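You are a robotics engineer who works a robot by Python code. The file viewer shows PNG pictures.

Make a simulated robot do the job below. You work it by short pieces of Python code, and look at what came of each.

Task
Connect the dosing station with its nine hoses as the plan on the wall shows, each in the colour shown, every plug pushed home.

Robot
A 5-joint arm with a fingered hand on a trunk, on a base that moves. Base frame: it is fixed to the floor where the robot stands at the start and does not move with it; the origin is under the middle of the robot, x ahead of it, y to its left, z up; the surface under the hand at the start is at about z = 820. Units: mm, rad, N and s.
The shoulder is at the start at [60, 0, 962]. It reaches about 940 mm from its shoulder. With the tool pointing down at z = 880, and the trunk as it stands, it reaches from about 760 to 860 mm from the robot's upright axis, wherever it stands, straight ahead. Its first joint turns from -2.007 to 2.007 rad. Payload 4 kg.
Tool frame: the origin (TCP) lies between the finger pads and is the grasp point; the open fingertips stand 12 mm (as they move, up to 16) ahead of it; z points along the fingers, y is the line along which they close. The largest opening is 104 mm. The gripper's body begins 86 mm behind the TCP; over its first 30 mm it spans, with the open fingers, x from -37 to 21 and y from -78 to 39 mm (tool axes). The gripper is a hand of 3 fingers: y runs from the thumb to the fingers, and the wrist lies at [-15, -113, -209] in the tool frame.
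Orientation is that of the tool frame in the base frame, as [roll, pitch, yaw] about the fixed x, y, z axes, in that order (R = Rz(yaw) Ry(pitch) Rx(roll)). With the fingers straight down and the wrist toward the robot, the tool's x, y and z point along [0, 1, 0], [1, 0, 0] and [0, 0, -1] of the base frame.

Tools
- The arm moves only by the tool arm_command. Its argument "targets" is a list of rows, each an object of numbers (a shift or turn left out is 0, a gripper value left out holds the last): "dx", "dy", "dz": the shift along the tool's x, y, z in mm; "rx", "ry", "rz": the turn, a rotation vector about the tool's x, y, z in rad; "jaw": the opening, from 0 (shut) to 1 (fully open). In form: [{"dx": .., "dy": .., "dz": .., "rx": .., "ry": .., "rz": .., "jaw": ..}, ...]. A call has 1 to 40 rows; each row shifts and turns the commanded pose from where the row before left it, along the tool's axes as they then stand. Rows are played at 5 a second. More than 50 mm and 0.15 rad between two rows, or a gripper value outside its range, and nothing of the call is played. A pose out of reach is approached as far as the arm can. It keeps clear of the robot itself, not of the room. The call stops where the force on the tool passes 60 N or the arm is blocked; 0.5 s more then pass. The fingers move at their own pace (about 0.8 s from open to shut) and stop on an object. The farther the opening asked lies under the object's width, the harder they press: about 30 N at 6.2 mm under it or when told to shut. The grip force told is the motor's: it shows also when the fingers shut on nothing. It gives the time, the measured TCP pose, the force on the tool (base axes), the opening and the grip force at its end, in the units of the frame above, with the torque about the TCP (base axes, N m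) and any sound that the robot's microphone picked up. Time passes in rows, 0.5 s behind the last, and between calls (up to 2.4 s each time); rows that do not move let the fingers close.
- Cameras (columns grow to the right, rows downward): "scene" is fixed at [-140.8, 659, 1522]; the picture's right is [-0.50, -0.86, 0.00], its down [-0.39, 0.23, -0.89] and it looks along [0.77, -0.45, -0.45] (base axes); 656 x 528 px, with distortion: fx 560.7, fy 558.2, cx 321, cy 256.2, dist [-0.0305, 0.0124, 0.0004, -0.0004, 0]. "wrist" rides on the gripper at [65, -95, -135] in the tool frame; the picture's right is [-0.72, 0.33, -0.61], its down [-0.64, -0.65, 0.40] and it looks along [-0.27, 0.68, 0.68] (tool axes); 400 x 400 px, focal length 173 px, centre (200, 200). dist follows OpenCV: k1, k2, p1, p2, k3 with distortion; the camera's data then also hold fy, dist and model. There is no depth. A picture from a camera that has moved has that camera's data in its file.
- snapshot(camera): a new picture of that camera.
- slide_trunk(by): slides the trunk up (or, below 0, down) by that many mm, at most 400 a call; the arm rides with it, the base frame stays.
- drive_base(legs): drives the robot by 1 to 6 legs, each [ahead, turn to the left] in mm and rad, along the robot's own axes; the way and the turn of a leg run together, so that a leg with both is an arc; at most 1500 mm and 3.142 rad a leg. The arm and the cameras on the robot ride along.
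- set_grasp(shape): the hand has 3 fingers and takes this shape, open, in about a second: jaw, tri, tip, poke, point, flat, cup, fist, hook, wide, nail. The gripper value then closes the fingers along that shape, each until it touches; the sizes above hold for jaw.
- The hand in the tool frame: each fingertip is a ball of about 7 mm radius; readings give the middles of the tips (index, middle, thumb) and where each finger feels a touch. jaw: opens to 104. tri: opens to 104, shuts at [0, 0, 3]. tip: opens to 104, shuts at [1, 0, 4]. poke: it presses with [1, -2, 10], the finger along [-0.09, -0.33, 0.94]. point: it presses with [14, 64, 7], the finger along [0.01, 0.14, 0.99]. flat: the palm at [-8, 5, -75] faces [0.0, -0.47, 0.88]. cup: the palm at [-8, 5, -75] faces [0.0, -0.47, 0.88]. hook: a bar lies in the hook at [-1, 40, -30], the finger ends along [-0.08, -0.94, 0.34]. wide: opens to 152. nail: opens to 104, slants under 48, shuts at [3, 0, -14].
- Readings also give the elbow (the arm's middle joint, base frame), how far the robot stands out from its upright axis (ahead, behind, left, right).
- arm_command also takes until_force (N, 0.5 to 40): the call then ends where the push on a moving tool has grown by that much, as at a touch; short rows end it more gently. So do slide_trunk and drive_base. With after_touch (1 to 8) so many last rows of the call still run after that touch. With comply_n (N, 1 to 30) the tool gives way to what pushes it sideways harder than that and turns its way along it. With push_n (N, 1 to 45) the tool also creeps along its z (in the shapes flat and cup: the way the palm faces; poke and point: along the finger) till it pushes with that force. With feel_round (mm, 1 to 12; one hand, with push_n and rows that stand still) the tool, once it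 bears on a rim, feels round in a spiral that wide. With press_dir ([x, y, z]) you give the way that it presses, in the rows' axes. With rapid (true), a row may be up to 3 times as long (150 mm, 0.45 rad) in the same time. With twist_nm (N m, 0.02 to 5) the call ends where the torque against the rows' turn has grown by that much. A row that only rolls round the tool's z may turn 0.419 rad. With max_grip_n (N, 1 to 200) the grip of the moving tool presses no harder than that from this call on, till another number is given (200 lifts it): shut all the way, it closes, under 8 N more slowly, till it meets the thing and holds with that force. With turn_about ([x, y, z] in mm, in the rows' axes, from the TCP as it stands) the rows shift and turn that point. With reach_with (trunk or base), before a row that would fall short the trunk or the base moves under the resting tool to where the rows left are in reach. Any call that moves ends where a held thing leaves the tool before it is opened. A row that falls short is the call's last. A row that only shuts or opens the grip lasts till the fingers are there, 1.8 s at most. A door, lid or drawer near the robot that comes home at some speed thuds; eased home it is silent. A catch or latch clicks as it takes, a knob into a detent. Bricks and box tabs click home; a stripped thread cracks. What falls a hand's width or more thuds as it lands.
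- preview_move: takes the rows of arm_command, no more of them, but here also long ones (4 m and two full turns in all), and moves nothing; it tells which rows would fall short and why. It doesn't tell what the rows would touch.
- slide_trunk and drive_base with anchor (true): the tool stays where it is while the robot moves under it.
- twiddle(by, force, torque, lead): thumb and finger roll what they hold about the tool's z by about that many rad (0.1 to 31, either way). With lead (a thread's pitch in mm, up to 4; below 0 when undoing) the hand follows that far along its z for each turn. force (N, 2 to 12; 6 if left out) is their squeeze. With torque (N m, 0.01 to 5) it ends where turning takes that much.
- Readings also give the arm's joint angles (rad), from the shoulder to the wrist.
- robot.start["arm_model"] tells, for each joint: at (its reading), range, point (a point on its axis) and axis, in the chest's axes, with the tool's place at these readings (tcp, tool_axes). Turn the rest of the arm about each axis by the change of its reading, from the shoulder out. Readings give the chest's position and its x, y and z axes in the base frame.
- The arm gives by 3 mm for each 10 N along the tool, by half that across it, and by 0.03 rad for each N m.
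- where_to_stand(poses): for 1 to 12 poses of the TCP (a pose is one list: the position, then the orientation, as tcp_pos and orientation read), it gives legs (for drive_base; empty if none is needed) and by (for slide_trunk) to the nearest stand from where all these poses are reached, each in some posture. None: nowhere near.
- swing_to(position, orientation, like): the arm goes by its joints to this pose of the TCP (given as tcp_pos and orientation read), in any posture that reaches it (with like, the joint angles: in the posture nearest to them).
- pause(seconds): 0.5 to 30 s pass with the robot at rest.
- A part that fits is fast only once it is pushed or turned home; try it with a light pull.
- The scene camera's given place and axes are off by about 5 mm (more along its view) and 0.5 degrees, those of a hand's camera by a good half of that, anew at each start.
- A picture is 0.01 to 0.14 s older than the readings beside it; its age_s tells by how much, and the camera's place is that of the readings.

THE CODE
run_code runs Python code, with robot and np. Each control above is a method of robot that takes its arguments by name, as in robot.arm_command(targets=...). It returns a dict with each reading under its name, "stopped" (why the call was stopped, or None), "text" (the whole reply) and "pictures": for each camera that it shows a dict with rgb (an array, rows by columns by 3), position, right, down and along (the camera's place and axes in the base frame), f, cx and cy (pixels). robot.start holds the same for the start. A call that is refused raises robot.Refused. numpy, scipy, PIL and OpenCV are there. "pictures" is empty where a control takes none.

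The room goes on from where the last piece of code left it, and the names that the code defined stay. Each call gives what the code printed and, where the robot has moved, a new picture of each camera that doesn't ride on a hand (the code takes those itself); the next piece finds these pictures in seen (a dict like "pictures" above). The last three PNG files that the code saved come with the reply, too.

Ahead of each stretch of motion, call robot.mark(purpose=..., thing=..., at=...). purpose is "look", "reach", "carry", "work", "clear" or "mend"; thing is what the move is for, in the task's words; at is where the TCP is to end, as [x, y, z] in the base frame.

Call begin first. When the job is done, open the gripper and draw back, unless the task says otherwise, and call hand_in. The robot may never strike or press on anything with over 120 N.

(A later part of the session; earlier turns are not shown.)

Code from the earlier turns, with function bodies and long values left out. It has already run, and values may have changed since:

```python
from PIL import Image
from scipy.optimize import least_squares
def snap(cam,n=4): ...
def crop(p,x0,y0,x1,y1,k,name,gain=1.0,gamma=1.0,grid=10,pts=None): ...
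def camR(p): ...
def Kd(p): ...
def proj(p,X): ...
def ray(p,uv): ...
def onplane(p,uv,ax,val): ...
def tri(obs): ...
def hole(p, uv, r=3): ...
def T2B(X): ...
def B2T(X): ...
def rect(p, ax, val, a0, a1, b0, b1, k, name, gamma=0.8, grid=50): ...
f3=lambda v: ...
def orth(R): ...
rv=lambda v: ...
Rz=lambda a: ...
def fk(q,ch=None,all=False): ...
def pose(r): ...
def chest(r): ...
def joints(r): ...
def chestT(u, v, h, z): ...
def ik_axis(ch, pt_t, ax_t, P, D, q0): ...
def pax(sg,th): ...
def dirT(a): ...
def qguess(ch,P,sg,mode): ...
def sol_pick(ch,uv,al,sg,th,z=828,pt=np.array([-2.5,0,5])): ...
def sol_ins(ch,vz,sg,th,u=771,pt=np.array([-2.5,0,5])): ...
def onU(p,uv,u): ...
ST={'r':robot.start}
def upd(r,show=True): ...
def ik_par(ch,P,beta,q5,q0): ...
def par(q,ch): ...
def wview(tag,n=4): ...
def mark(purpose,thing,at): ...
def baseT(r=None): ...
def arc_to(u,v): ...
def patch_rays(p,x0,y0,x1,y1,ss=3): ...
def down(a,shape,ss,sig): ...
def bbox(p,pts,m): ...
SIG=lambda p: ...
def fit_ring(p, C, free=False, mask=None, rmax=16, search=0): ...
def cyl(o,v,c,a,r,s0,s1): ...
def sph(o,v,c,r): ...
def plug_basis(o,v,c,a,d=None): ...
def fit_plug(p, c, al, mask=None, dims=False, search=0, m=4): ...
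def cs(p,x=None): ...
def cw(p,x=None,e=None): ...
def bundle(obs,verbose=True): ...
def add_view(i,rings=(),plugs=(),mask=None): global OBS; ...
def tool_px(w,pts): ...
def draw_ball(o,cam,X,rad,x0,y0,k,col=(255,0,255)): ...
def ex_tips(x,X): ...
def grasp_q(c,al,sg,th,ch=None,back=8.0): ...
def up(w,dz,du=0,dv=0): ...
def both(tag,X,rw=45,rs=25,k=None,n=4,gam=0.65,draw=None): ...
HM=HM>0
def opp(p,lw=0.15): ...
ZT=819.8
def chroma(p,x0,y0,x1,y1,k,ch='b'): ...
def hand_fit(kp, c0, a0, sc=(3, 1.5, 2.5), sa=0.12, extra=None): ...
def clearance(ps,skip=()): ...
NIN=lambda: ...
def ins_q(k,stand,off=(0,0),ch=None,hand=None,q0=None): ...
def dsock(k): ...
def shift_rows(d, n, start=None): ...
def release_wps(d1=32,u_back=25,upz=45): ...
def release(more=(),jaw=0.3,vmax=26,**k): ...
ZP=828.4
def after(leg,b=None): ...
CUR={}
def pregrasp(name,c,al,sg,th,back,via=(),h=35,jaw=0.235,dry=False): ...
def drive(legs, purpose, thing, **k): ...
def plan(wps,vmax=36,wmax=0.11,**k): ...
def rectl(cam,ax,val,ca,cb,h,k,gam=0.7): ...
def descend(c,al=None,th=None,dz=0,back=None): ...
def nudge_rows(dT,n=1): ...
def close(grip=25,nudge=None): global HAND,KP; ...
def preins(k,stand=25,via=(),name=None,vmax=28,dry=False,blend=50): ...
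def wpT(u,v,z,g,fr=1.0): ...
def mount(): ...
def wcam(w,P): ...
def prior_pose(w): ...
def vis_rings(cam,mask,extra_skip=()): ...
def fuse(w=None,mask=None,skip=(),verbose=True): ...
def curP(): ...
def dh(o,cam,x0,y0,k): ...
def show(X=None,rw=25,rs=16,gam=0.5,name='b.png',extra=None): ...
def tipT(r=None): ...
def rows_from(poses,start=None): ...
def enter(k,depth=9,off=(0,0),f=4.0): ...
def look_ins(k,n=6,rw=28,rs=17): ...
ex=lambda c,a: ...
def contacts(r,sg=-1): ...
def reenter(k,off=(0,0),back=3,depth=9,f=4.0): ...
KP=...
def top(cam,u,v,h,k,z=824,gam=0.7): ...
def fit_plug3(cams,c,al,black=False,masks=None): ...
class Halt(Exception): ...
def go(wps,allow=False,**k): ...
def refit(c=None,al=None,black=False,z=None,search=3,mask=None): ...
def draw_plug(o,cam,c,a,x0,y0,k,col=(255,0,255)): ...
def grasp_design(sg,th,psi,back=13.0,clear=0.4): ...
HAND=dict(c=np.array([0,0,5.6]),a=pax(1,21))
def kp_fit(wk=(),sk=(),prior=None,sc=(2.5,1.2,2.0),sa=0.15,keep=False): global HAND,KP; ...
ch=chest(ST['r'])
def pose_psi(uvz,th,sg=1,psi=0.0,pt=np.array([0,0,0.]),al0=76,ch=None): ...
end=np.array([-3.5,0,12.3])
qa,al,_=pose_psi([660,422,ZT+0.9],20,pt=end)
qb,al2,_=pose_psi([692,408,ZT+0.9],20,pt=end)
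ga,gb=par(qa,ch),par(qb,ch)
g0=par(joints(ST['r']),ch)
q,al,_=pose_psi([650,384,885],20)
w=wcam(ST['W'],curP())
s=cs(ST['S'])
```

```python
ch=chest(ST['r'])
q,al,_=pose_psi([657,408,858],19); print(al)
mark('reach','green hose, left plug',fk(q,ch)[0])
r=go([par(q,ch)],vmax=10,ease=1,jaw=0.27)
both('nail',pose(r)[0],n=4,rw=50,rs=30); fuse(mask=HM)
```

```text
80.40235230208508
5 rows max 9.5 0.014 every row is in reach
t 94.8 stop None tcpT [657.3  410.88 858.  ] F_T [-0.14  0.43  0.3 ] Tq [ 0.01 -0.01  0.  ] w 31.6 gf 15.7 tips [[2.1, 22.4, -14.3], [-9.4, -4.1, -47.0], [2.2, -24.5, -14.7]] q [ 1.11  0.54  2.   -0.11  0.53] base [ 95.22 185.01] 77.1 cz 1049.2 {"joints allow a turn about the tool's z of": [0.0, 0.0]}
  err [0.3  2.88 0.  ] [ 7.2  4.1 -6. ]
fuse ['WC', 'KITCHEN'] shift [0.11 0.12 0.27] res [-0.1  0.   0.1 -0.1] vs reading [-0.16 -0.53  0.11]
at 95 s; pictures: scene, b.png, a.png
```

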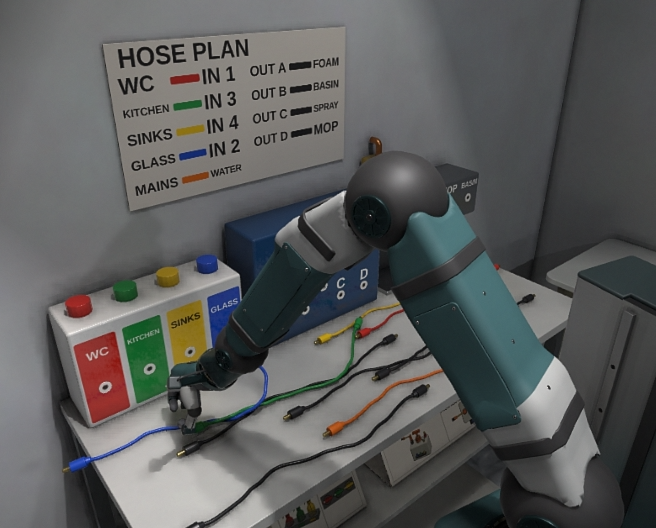

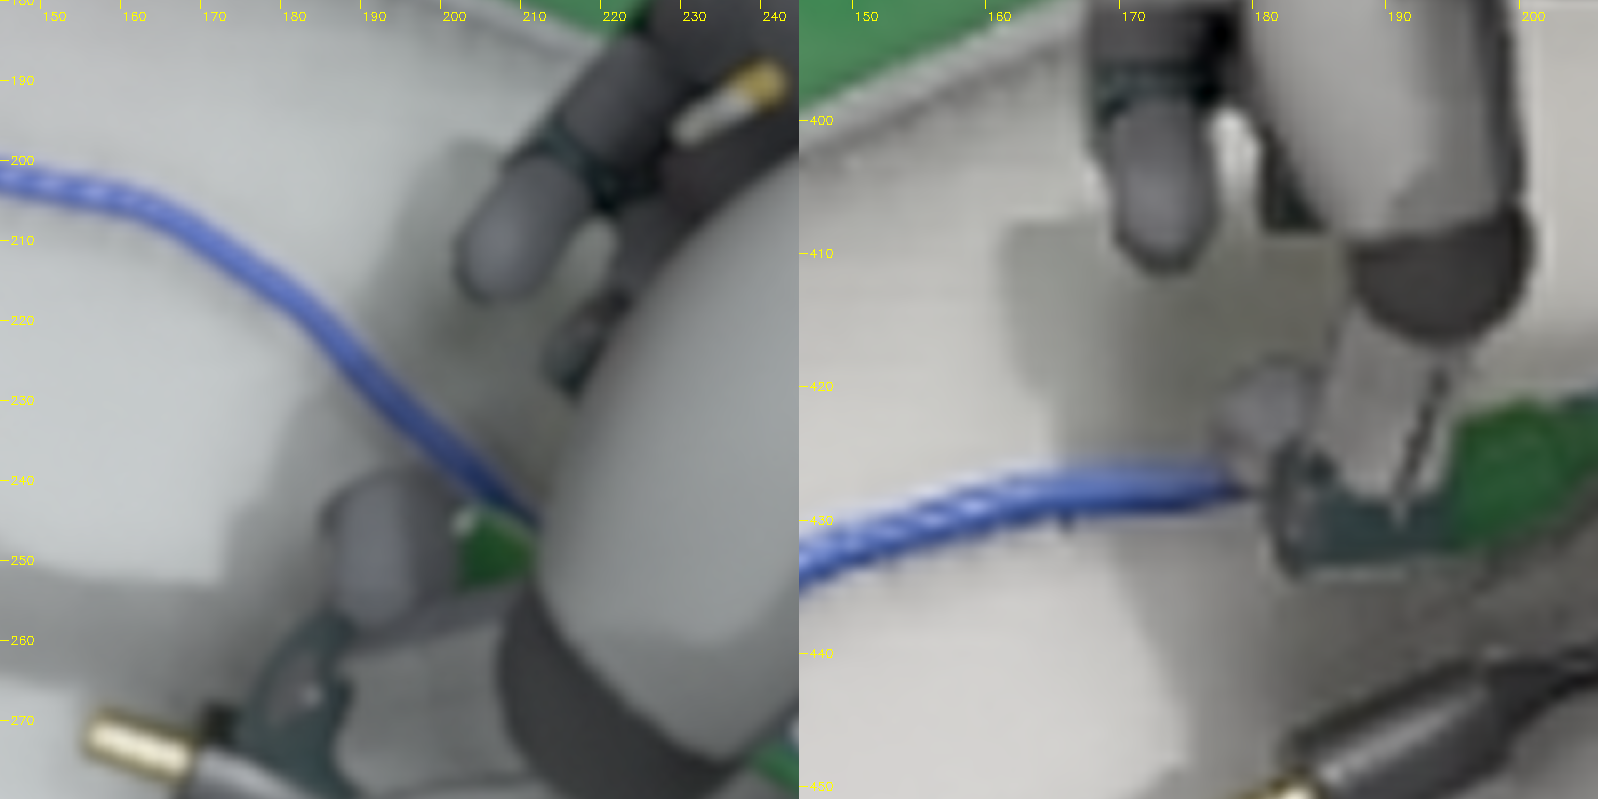

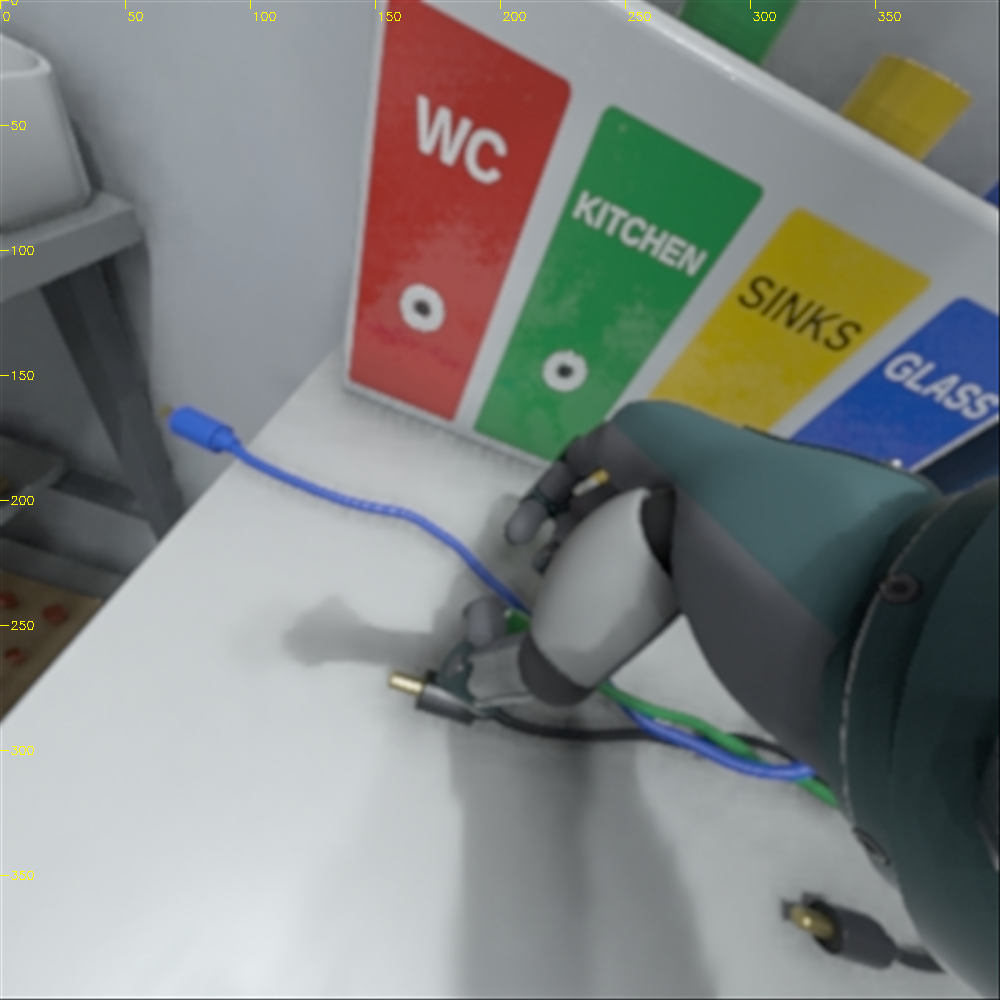

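```python
r=upd(robot.set_grasp(shape='tip'))
pregrasp('green hose, left plug',[654.3,380.3],78.3,1,21,13,h=22,jaw=0.2,dry=True)
ch=chest(ST['r']); g=CUR['g']; mark('reach',CUR['name'],g[:3])
qs,ps=plan([up(g,20)],vmax=8,ease=1); rows=rows_from(ps)
for x in rows: x['jaw']=0.2
r=upd(robot.arm_command(targets=rows))
both('pre gL2',T2B([654,380,829]),n=4); fuse(mask=HM); F=refit([654.3,380.3],79,z=829.3)
```

```text
t 95.7 stop None tcpT [657.21 410.99 858.3 ] F_T [0.02 0.81 0.  ] Tq [-0.   -0.01 -0.03] w 90.2 gf 0.0 tips [[0.4, 58.5, 1.7], [-9.5, -3.1, -47.6], [1.9, -55.6, 2.1]] q [ 1.1   0.54  2.   -0.12  0.53] base [ 95.22 185.01] 77.1 cz 1049.2 {}
q [ 1.16  0.57  2.12 -0.39  0.5 ] 0.0 psi 6.8 [-0.81 -0.8   7.79] [20.38 12.14]
clear {} {}
t 97.2 stop None tcpT [653.98 379.01 856.1 ] F_T [0.11 0.08 0.3 ] Tq [-0.01 -0.05  0.02] w 23.1 gf 0.0 tips [[0.8, 18.4, 3.5], [-9.3, -4.7, -46.8], [0.4, -22.7, 2.9]] q [ 1.16  0.52  2.12 -0.33  0.49] base [ 95.22 185.01] 77.1 cz 1049.2 {"joints allow a turn about the tool's z of": [0.0, 0.0]}
fuse ['WC', 'KITCHEN'] shift [0.14 0.16 1.1 ] res [-0.1 -0.1  0.1 -0. ] vs reading [-0.25 -0.78  0.43]
[654.71 380.68 829.3 ] 79.2 8.6
[654.45 376.18 829.3 ] 89.3 9.5
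at 97 s; pictures: scene, a.png, b.png
```

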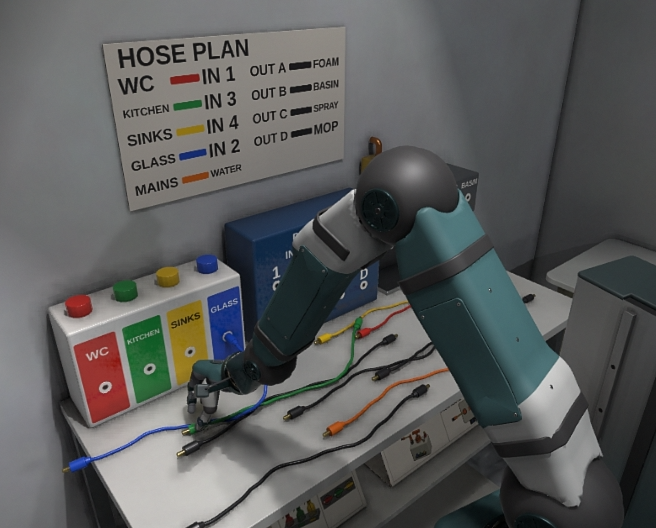

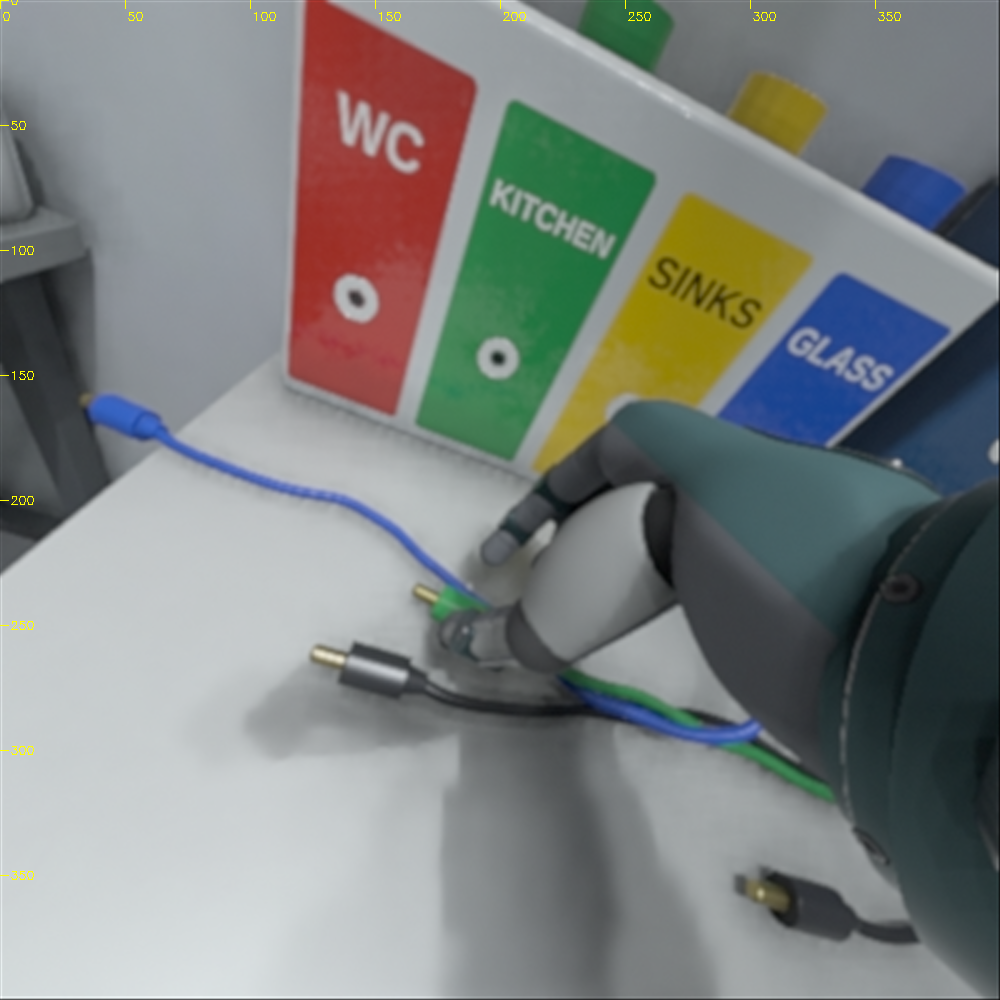

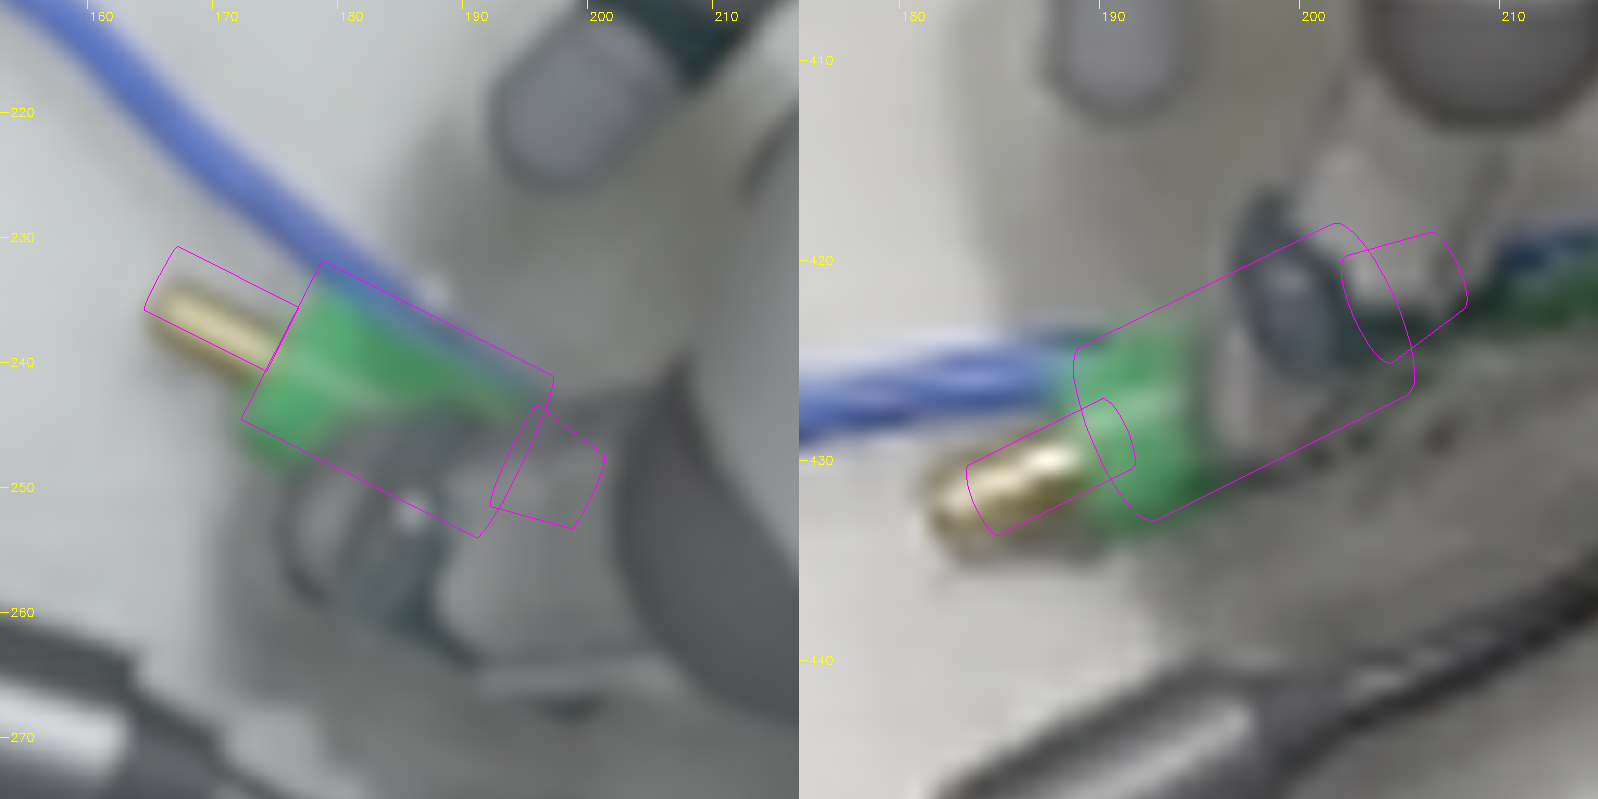

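```python
def tri_plug(wk,sk):
    w=wcam(ST['W'],curP()); s=cs(ST['S'])
    def un(x): return x[:3],np.array([np.cos(x[4])*np.cos(x[3]),np.cos(x[4])*np.sin(x[3]),np.sin(x[4])])
    def f(x):
        c,a=un(x); return np.concatenate([(proj(cam,T2B(c+s_*a))[0]-uv)/sg for cam,ks in((w,wk),(s,sk)) for s_,uv,sg in ks]+[[(x[2]-ZP)/zs,x[4]/ps_]])
    zs,ps_=tri_plug.prior
    s_=least_squares(f,np.r_[CUR['c'],np.radians(CUR['al']),0]); x=s_.x; print('plug',x[:3],np.degrees(x[3:]),s_.fun.round(1)); return x[:3],np.degrees(x[3]),np.degrees(x[4])
tri_plug.prior=(1.0,0.08)
c,al,pi_=tri_plug([(24.3,(165.6,235.4),.4),(12,(174.8,240.3),.5)],[(24.3,(182,432.3),.4),(12,(189.3,429.7),.5)])
TIPP=np.array([[0.6,15,3.7],[0.0,-15,3.0]])
def grasp_design(sg,th,psi,back=13.0,clear=0.0):
    p=pax(sg,th); t=np.radians(th); d=np.array([-sg*np.sin(t),0,np.cos(t)]); ps=np.radians(psi)
    dn=d*np.cos(ps)-np.array([0,1,0])*np.sin(ps)
    ends=np.array([[0.6-sg*4.0,20,11.8],[-sg*3.5,-23.1,11.9]])
    front=(TIPP@p).mean()+back; low=(ends@dn).max()+clear
    return (front-12)*p+(low-8)*d+np.array([0,-1.5,0]), np.degrees(np.arcsin((low-8-TIPP@dn)/14))
r=descend(c[:2],al=76.8,th=21,dz=-1.0,back=12.5)
def close(grip=12,push=3.0,nudge=None):
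    global HAND,KP
    p,R=pose(ST['r']); rows=(nudge_rows(nudge) if nudge is not None else [])+[{},dict(jaw=0.0),{}]
    kw=dict(push_n=push,press_dir=[float(x) for x in R.T@np.array([0,0,-1.])]) if push else {}
    r=upd(robot.arm_command(targets=rows,max_grip_n=grip,**kw))
    p,R=pose(r); print('tips T',B2T(p+np.array(r['fingertips'])[[0,2]]@R.T).ravel())
    HAND=dict(c=CUR['ct'].copy(),a=pax(CUR['sg'],CUR['th'])); KP=[]; return r
r=close(10,3.0)
both('grip gL2',T2B(c),n=3); fuse(); show(rw=30,rs=20)
```

```text
plug [651.73 380.4  828.79] [79.65  2.17] [ 0.   0.   0.8  0.2 -0.3  0.1 -0.6  0.6  0.4  0.5]
psi 3.0 [-0.14 -1.5   5.9 ] [12.85  8.11]
6 rows max 5.8 0.033 every row is in reach
t 99.2 stop stopped in row 6: the force on the tool changed by as much as was asked; the commanded pose now lies on the row's line, as far along as the tool got tcpT [654.56 378.82 833.2 ] F_T [-0.27 -0.46  0.9 ] Tq [-0.03  0.02 -0.03] w 19.8 gf 0.1 tips [[0.2, 17.0, 4.4], [-9.3, -4.7, -46.8], [0.9, -18.8, 2.9]] q [ 1.16  0.57  2.09 -0.31  0.53] base [ 95.22 185.01] 77.1 cz 1049.2 {'touch': [None, None, [-6.2, -20.8, 12.7]], "joints allow a turn about the tool's z of": [0.0, 0.0], 'stopped in row 6': "the force on the tool changed by as much as was asked; the commanded pose now lies on the row's line, as far along as the tool got"}
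  err [2.11 0.62 0.77] [ -5.3 -10.6   3.4]
tips T [671.74 376.66 830.26 641.77 355.76 873.24 636.85 384.83 829.61]
t 100.7 stop None tcpT [654.15 378.78 833.1 ] F_T [ 0.13 -1.13  4.  ] Tq [ 0.02 -0.04 -0.03] w 7.0 gf 10.0 tips [[0.5, 13.8, 5.0], [-8.9, -1.8, -53.5], [1.2, -12.2, 2.9]] q [ 1.16  0.57  2.09 -0.3   0.53] base [ 95.22 185.01] 77.1 cz 1049.3 {'mean force': [-0.08, -0.07, 2.61], 'touch': [[-0.4, 10.1, 5.5], None, [-0.1, -6.9, 4.0]], "joints allow a turn about the tool's z of": [0.0, 0.0]}
tips T [668.34 377.75 829.45 642.93 383.66 830.09]
fuse ['WC', 'KITCHEN', 'SINKS'] shift [ 0.04 -0.23  0.85] res [-0.  -0.1  0.1  0.   0.   0.1] vs reading [-0.57 -1.32  1.42]
at 101 s; pictures: scene, a.png, b.png
```

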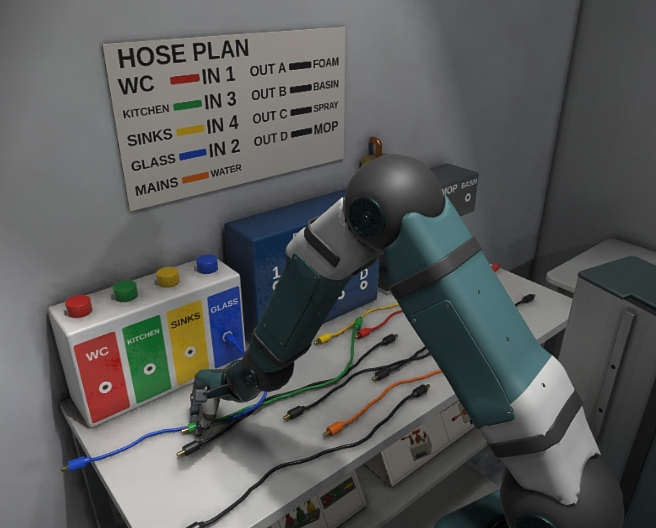

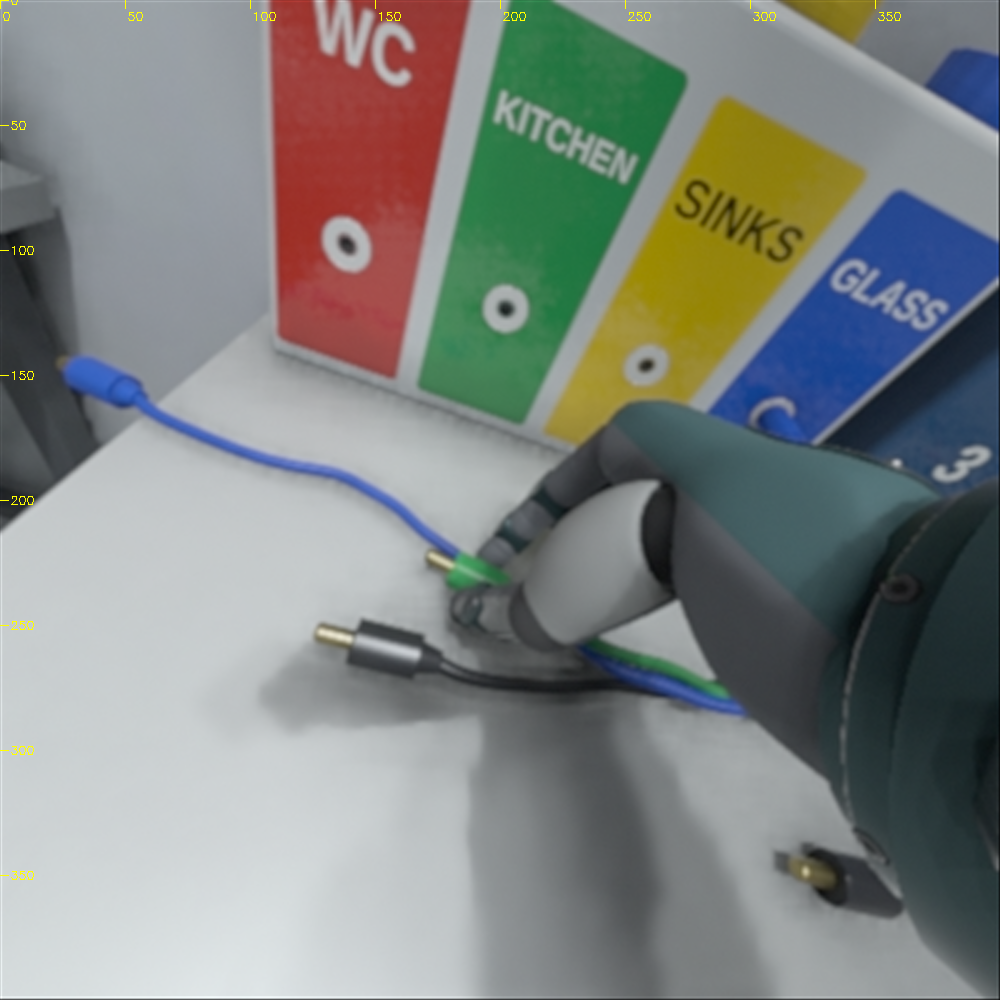

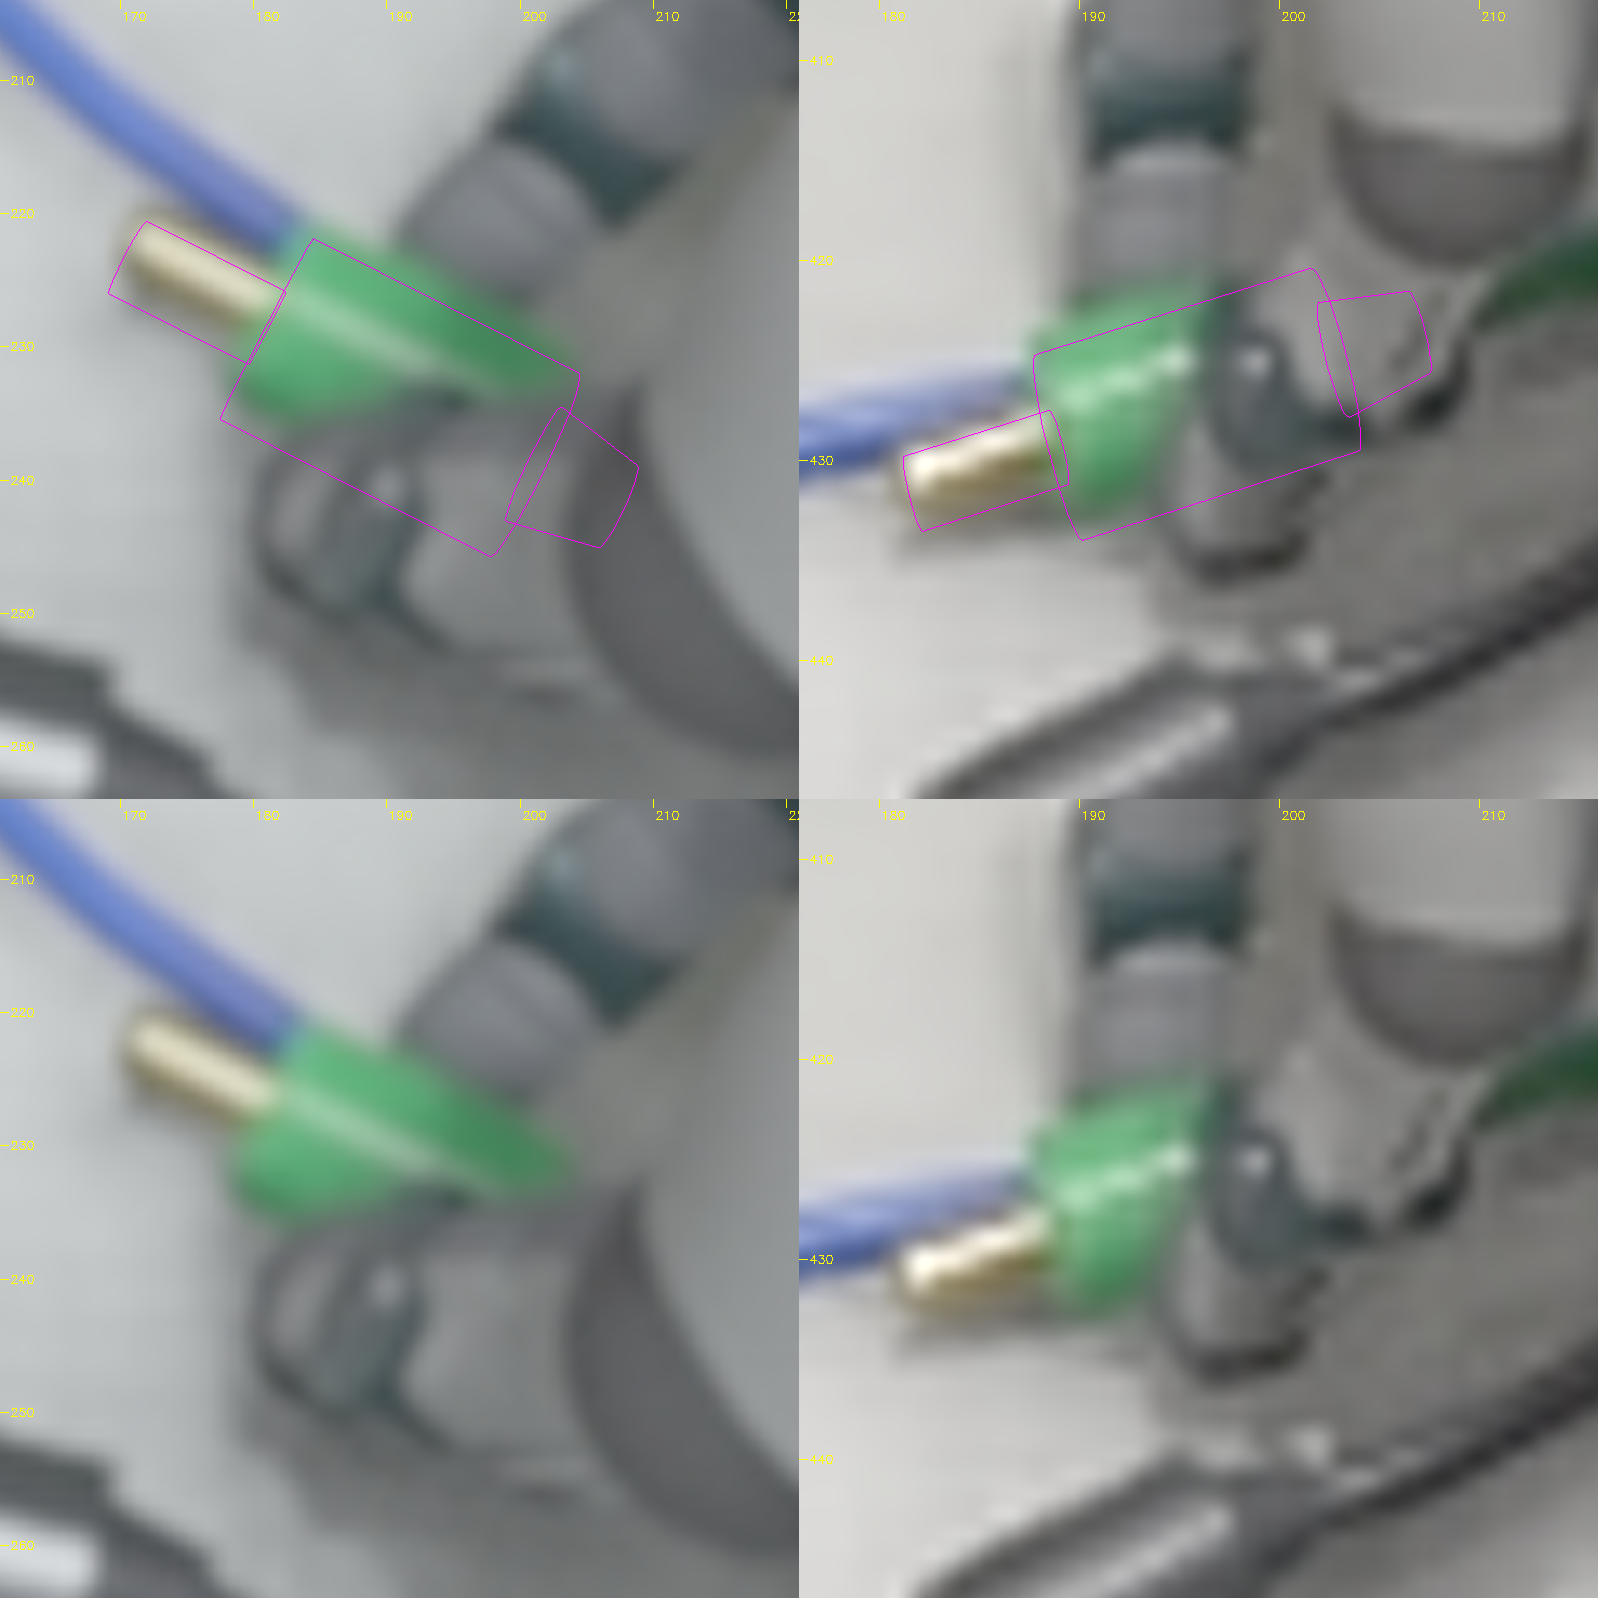

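```python
show()
```

```text
at 101 s; pictures: b.png
```

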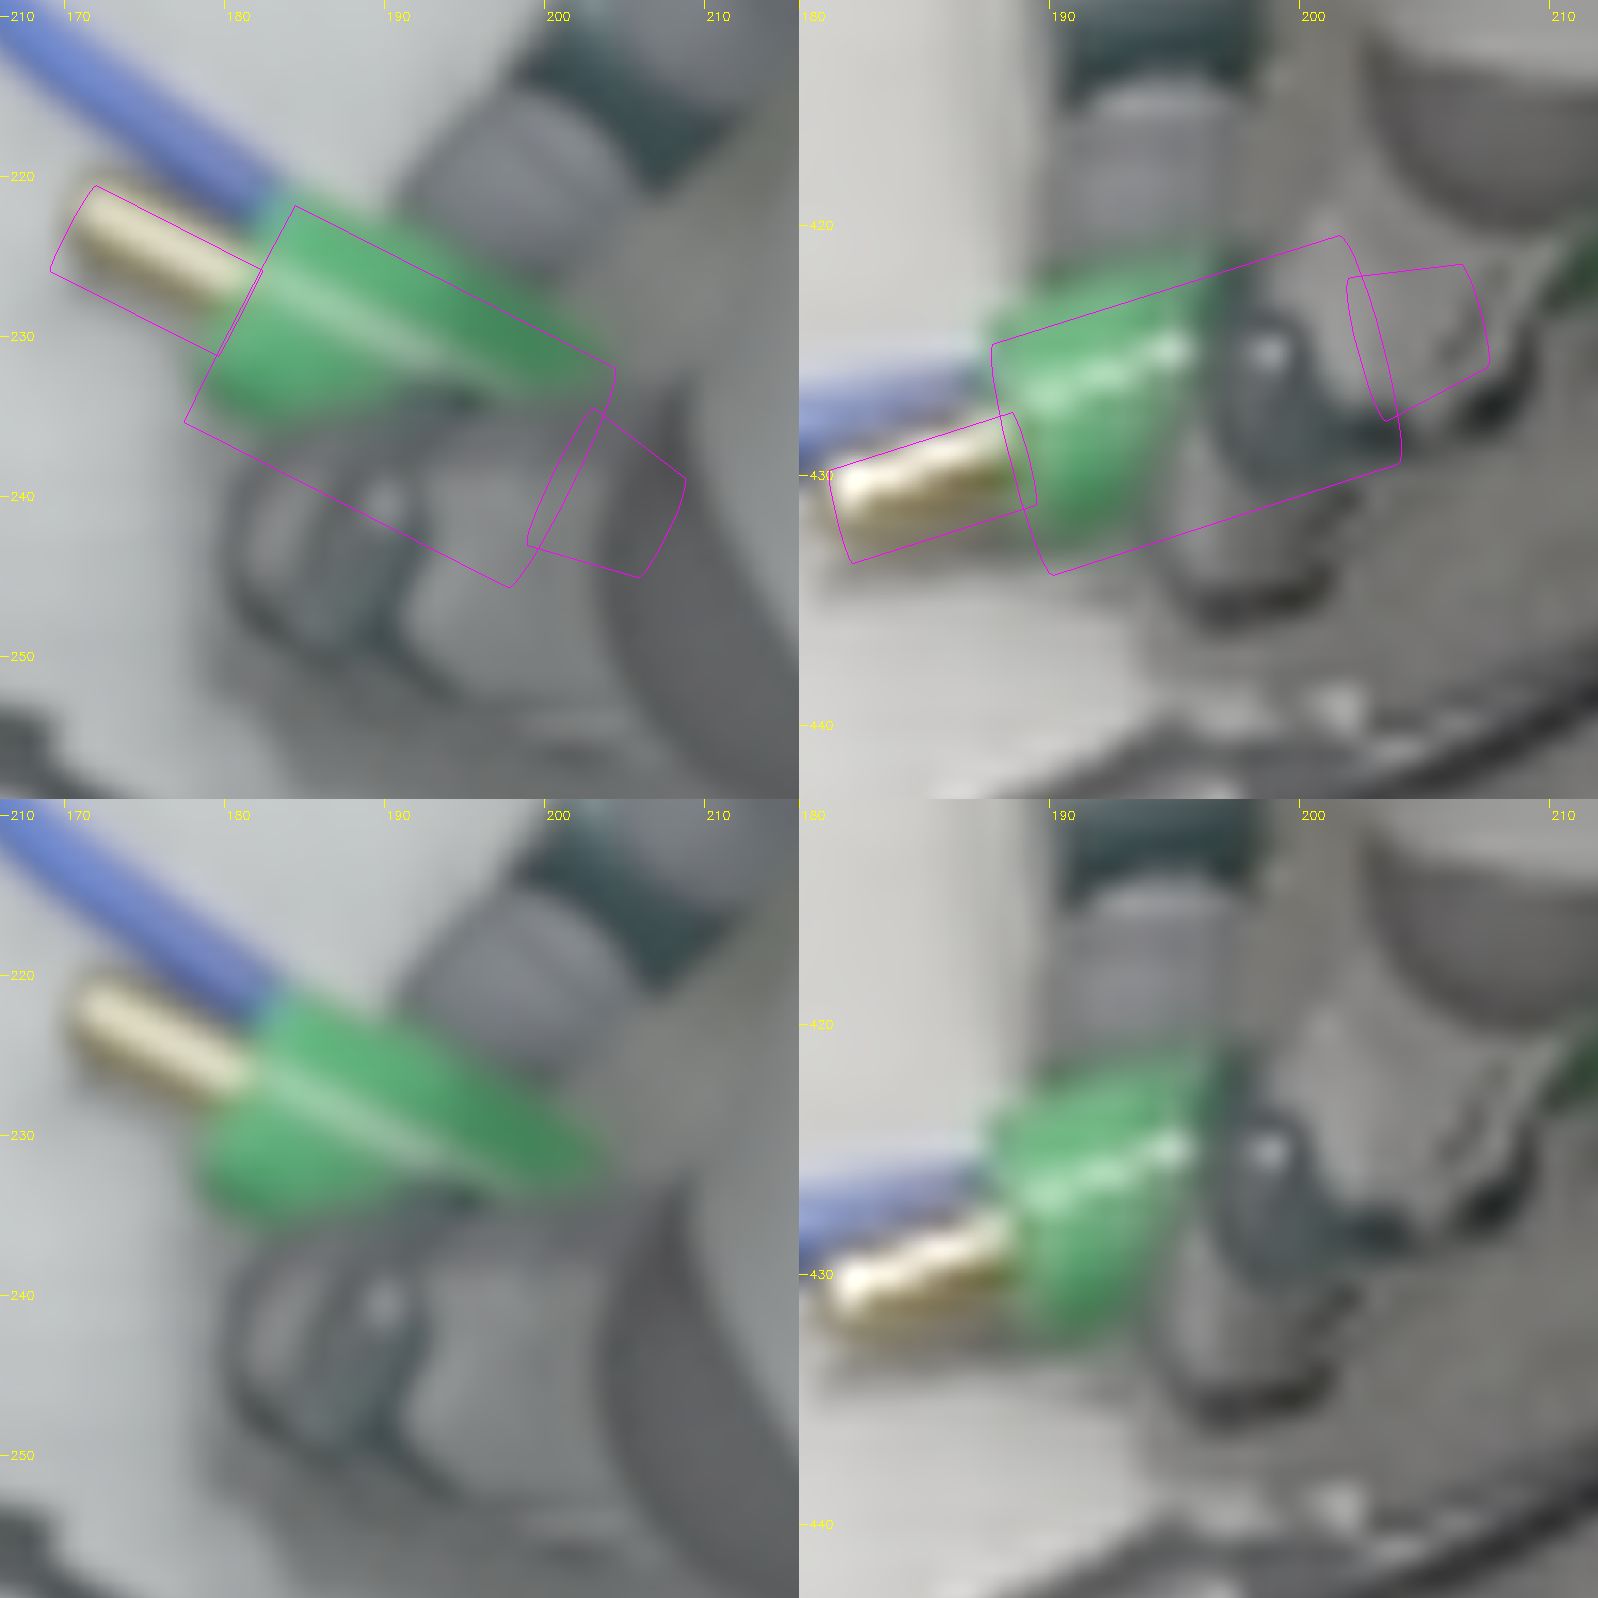

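```python
kp_fit(wk=[(24.3,(170.8,222.3),0.4),(12,(181.2,227.2),0.5)],sk=[(24.3,(181.3,431.0),0.3),(12,(188.6,428.6),0.5)])
print(tipT())
show()
crop(cs(ST['S']),0,150,656,528,2.4,'c.png',gamma=0.8,grid=50)
crop(ST['W'],0,0,400,400,2.5,'a.png',gamma=0.7,grid=50)
```

```text
c [0.42 0.06 5.74] a [ 0.94 -0.03  0.34] theta 19.7 yaw -2.0 tip [24.88 -0.83 14.52] res [ 0.1 -0.3  0.   0.1  0.3  0.1 -0.2  0.2  0.8] sd [0.27 0.57 1.21 0.05 0.08]
(array([659.6 , 405.26, 829.88]), array([78.7 ,  1.22]))
at 101 s; pictures: b.png, c.png, a.png
```

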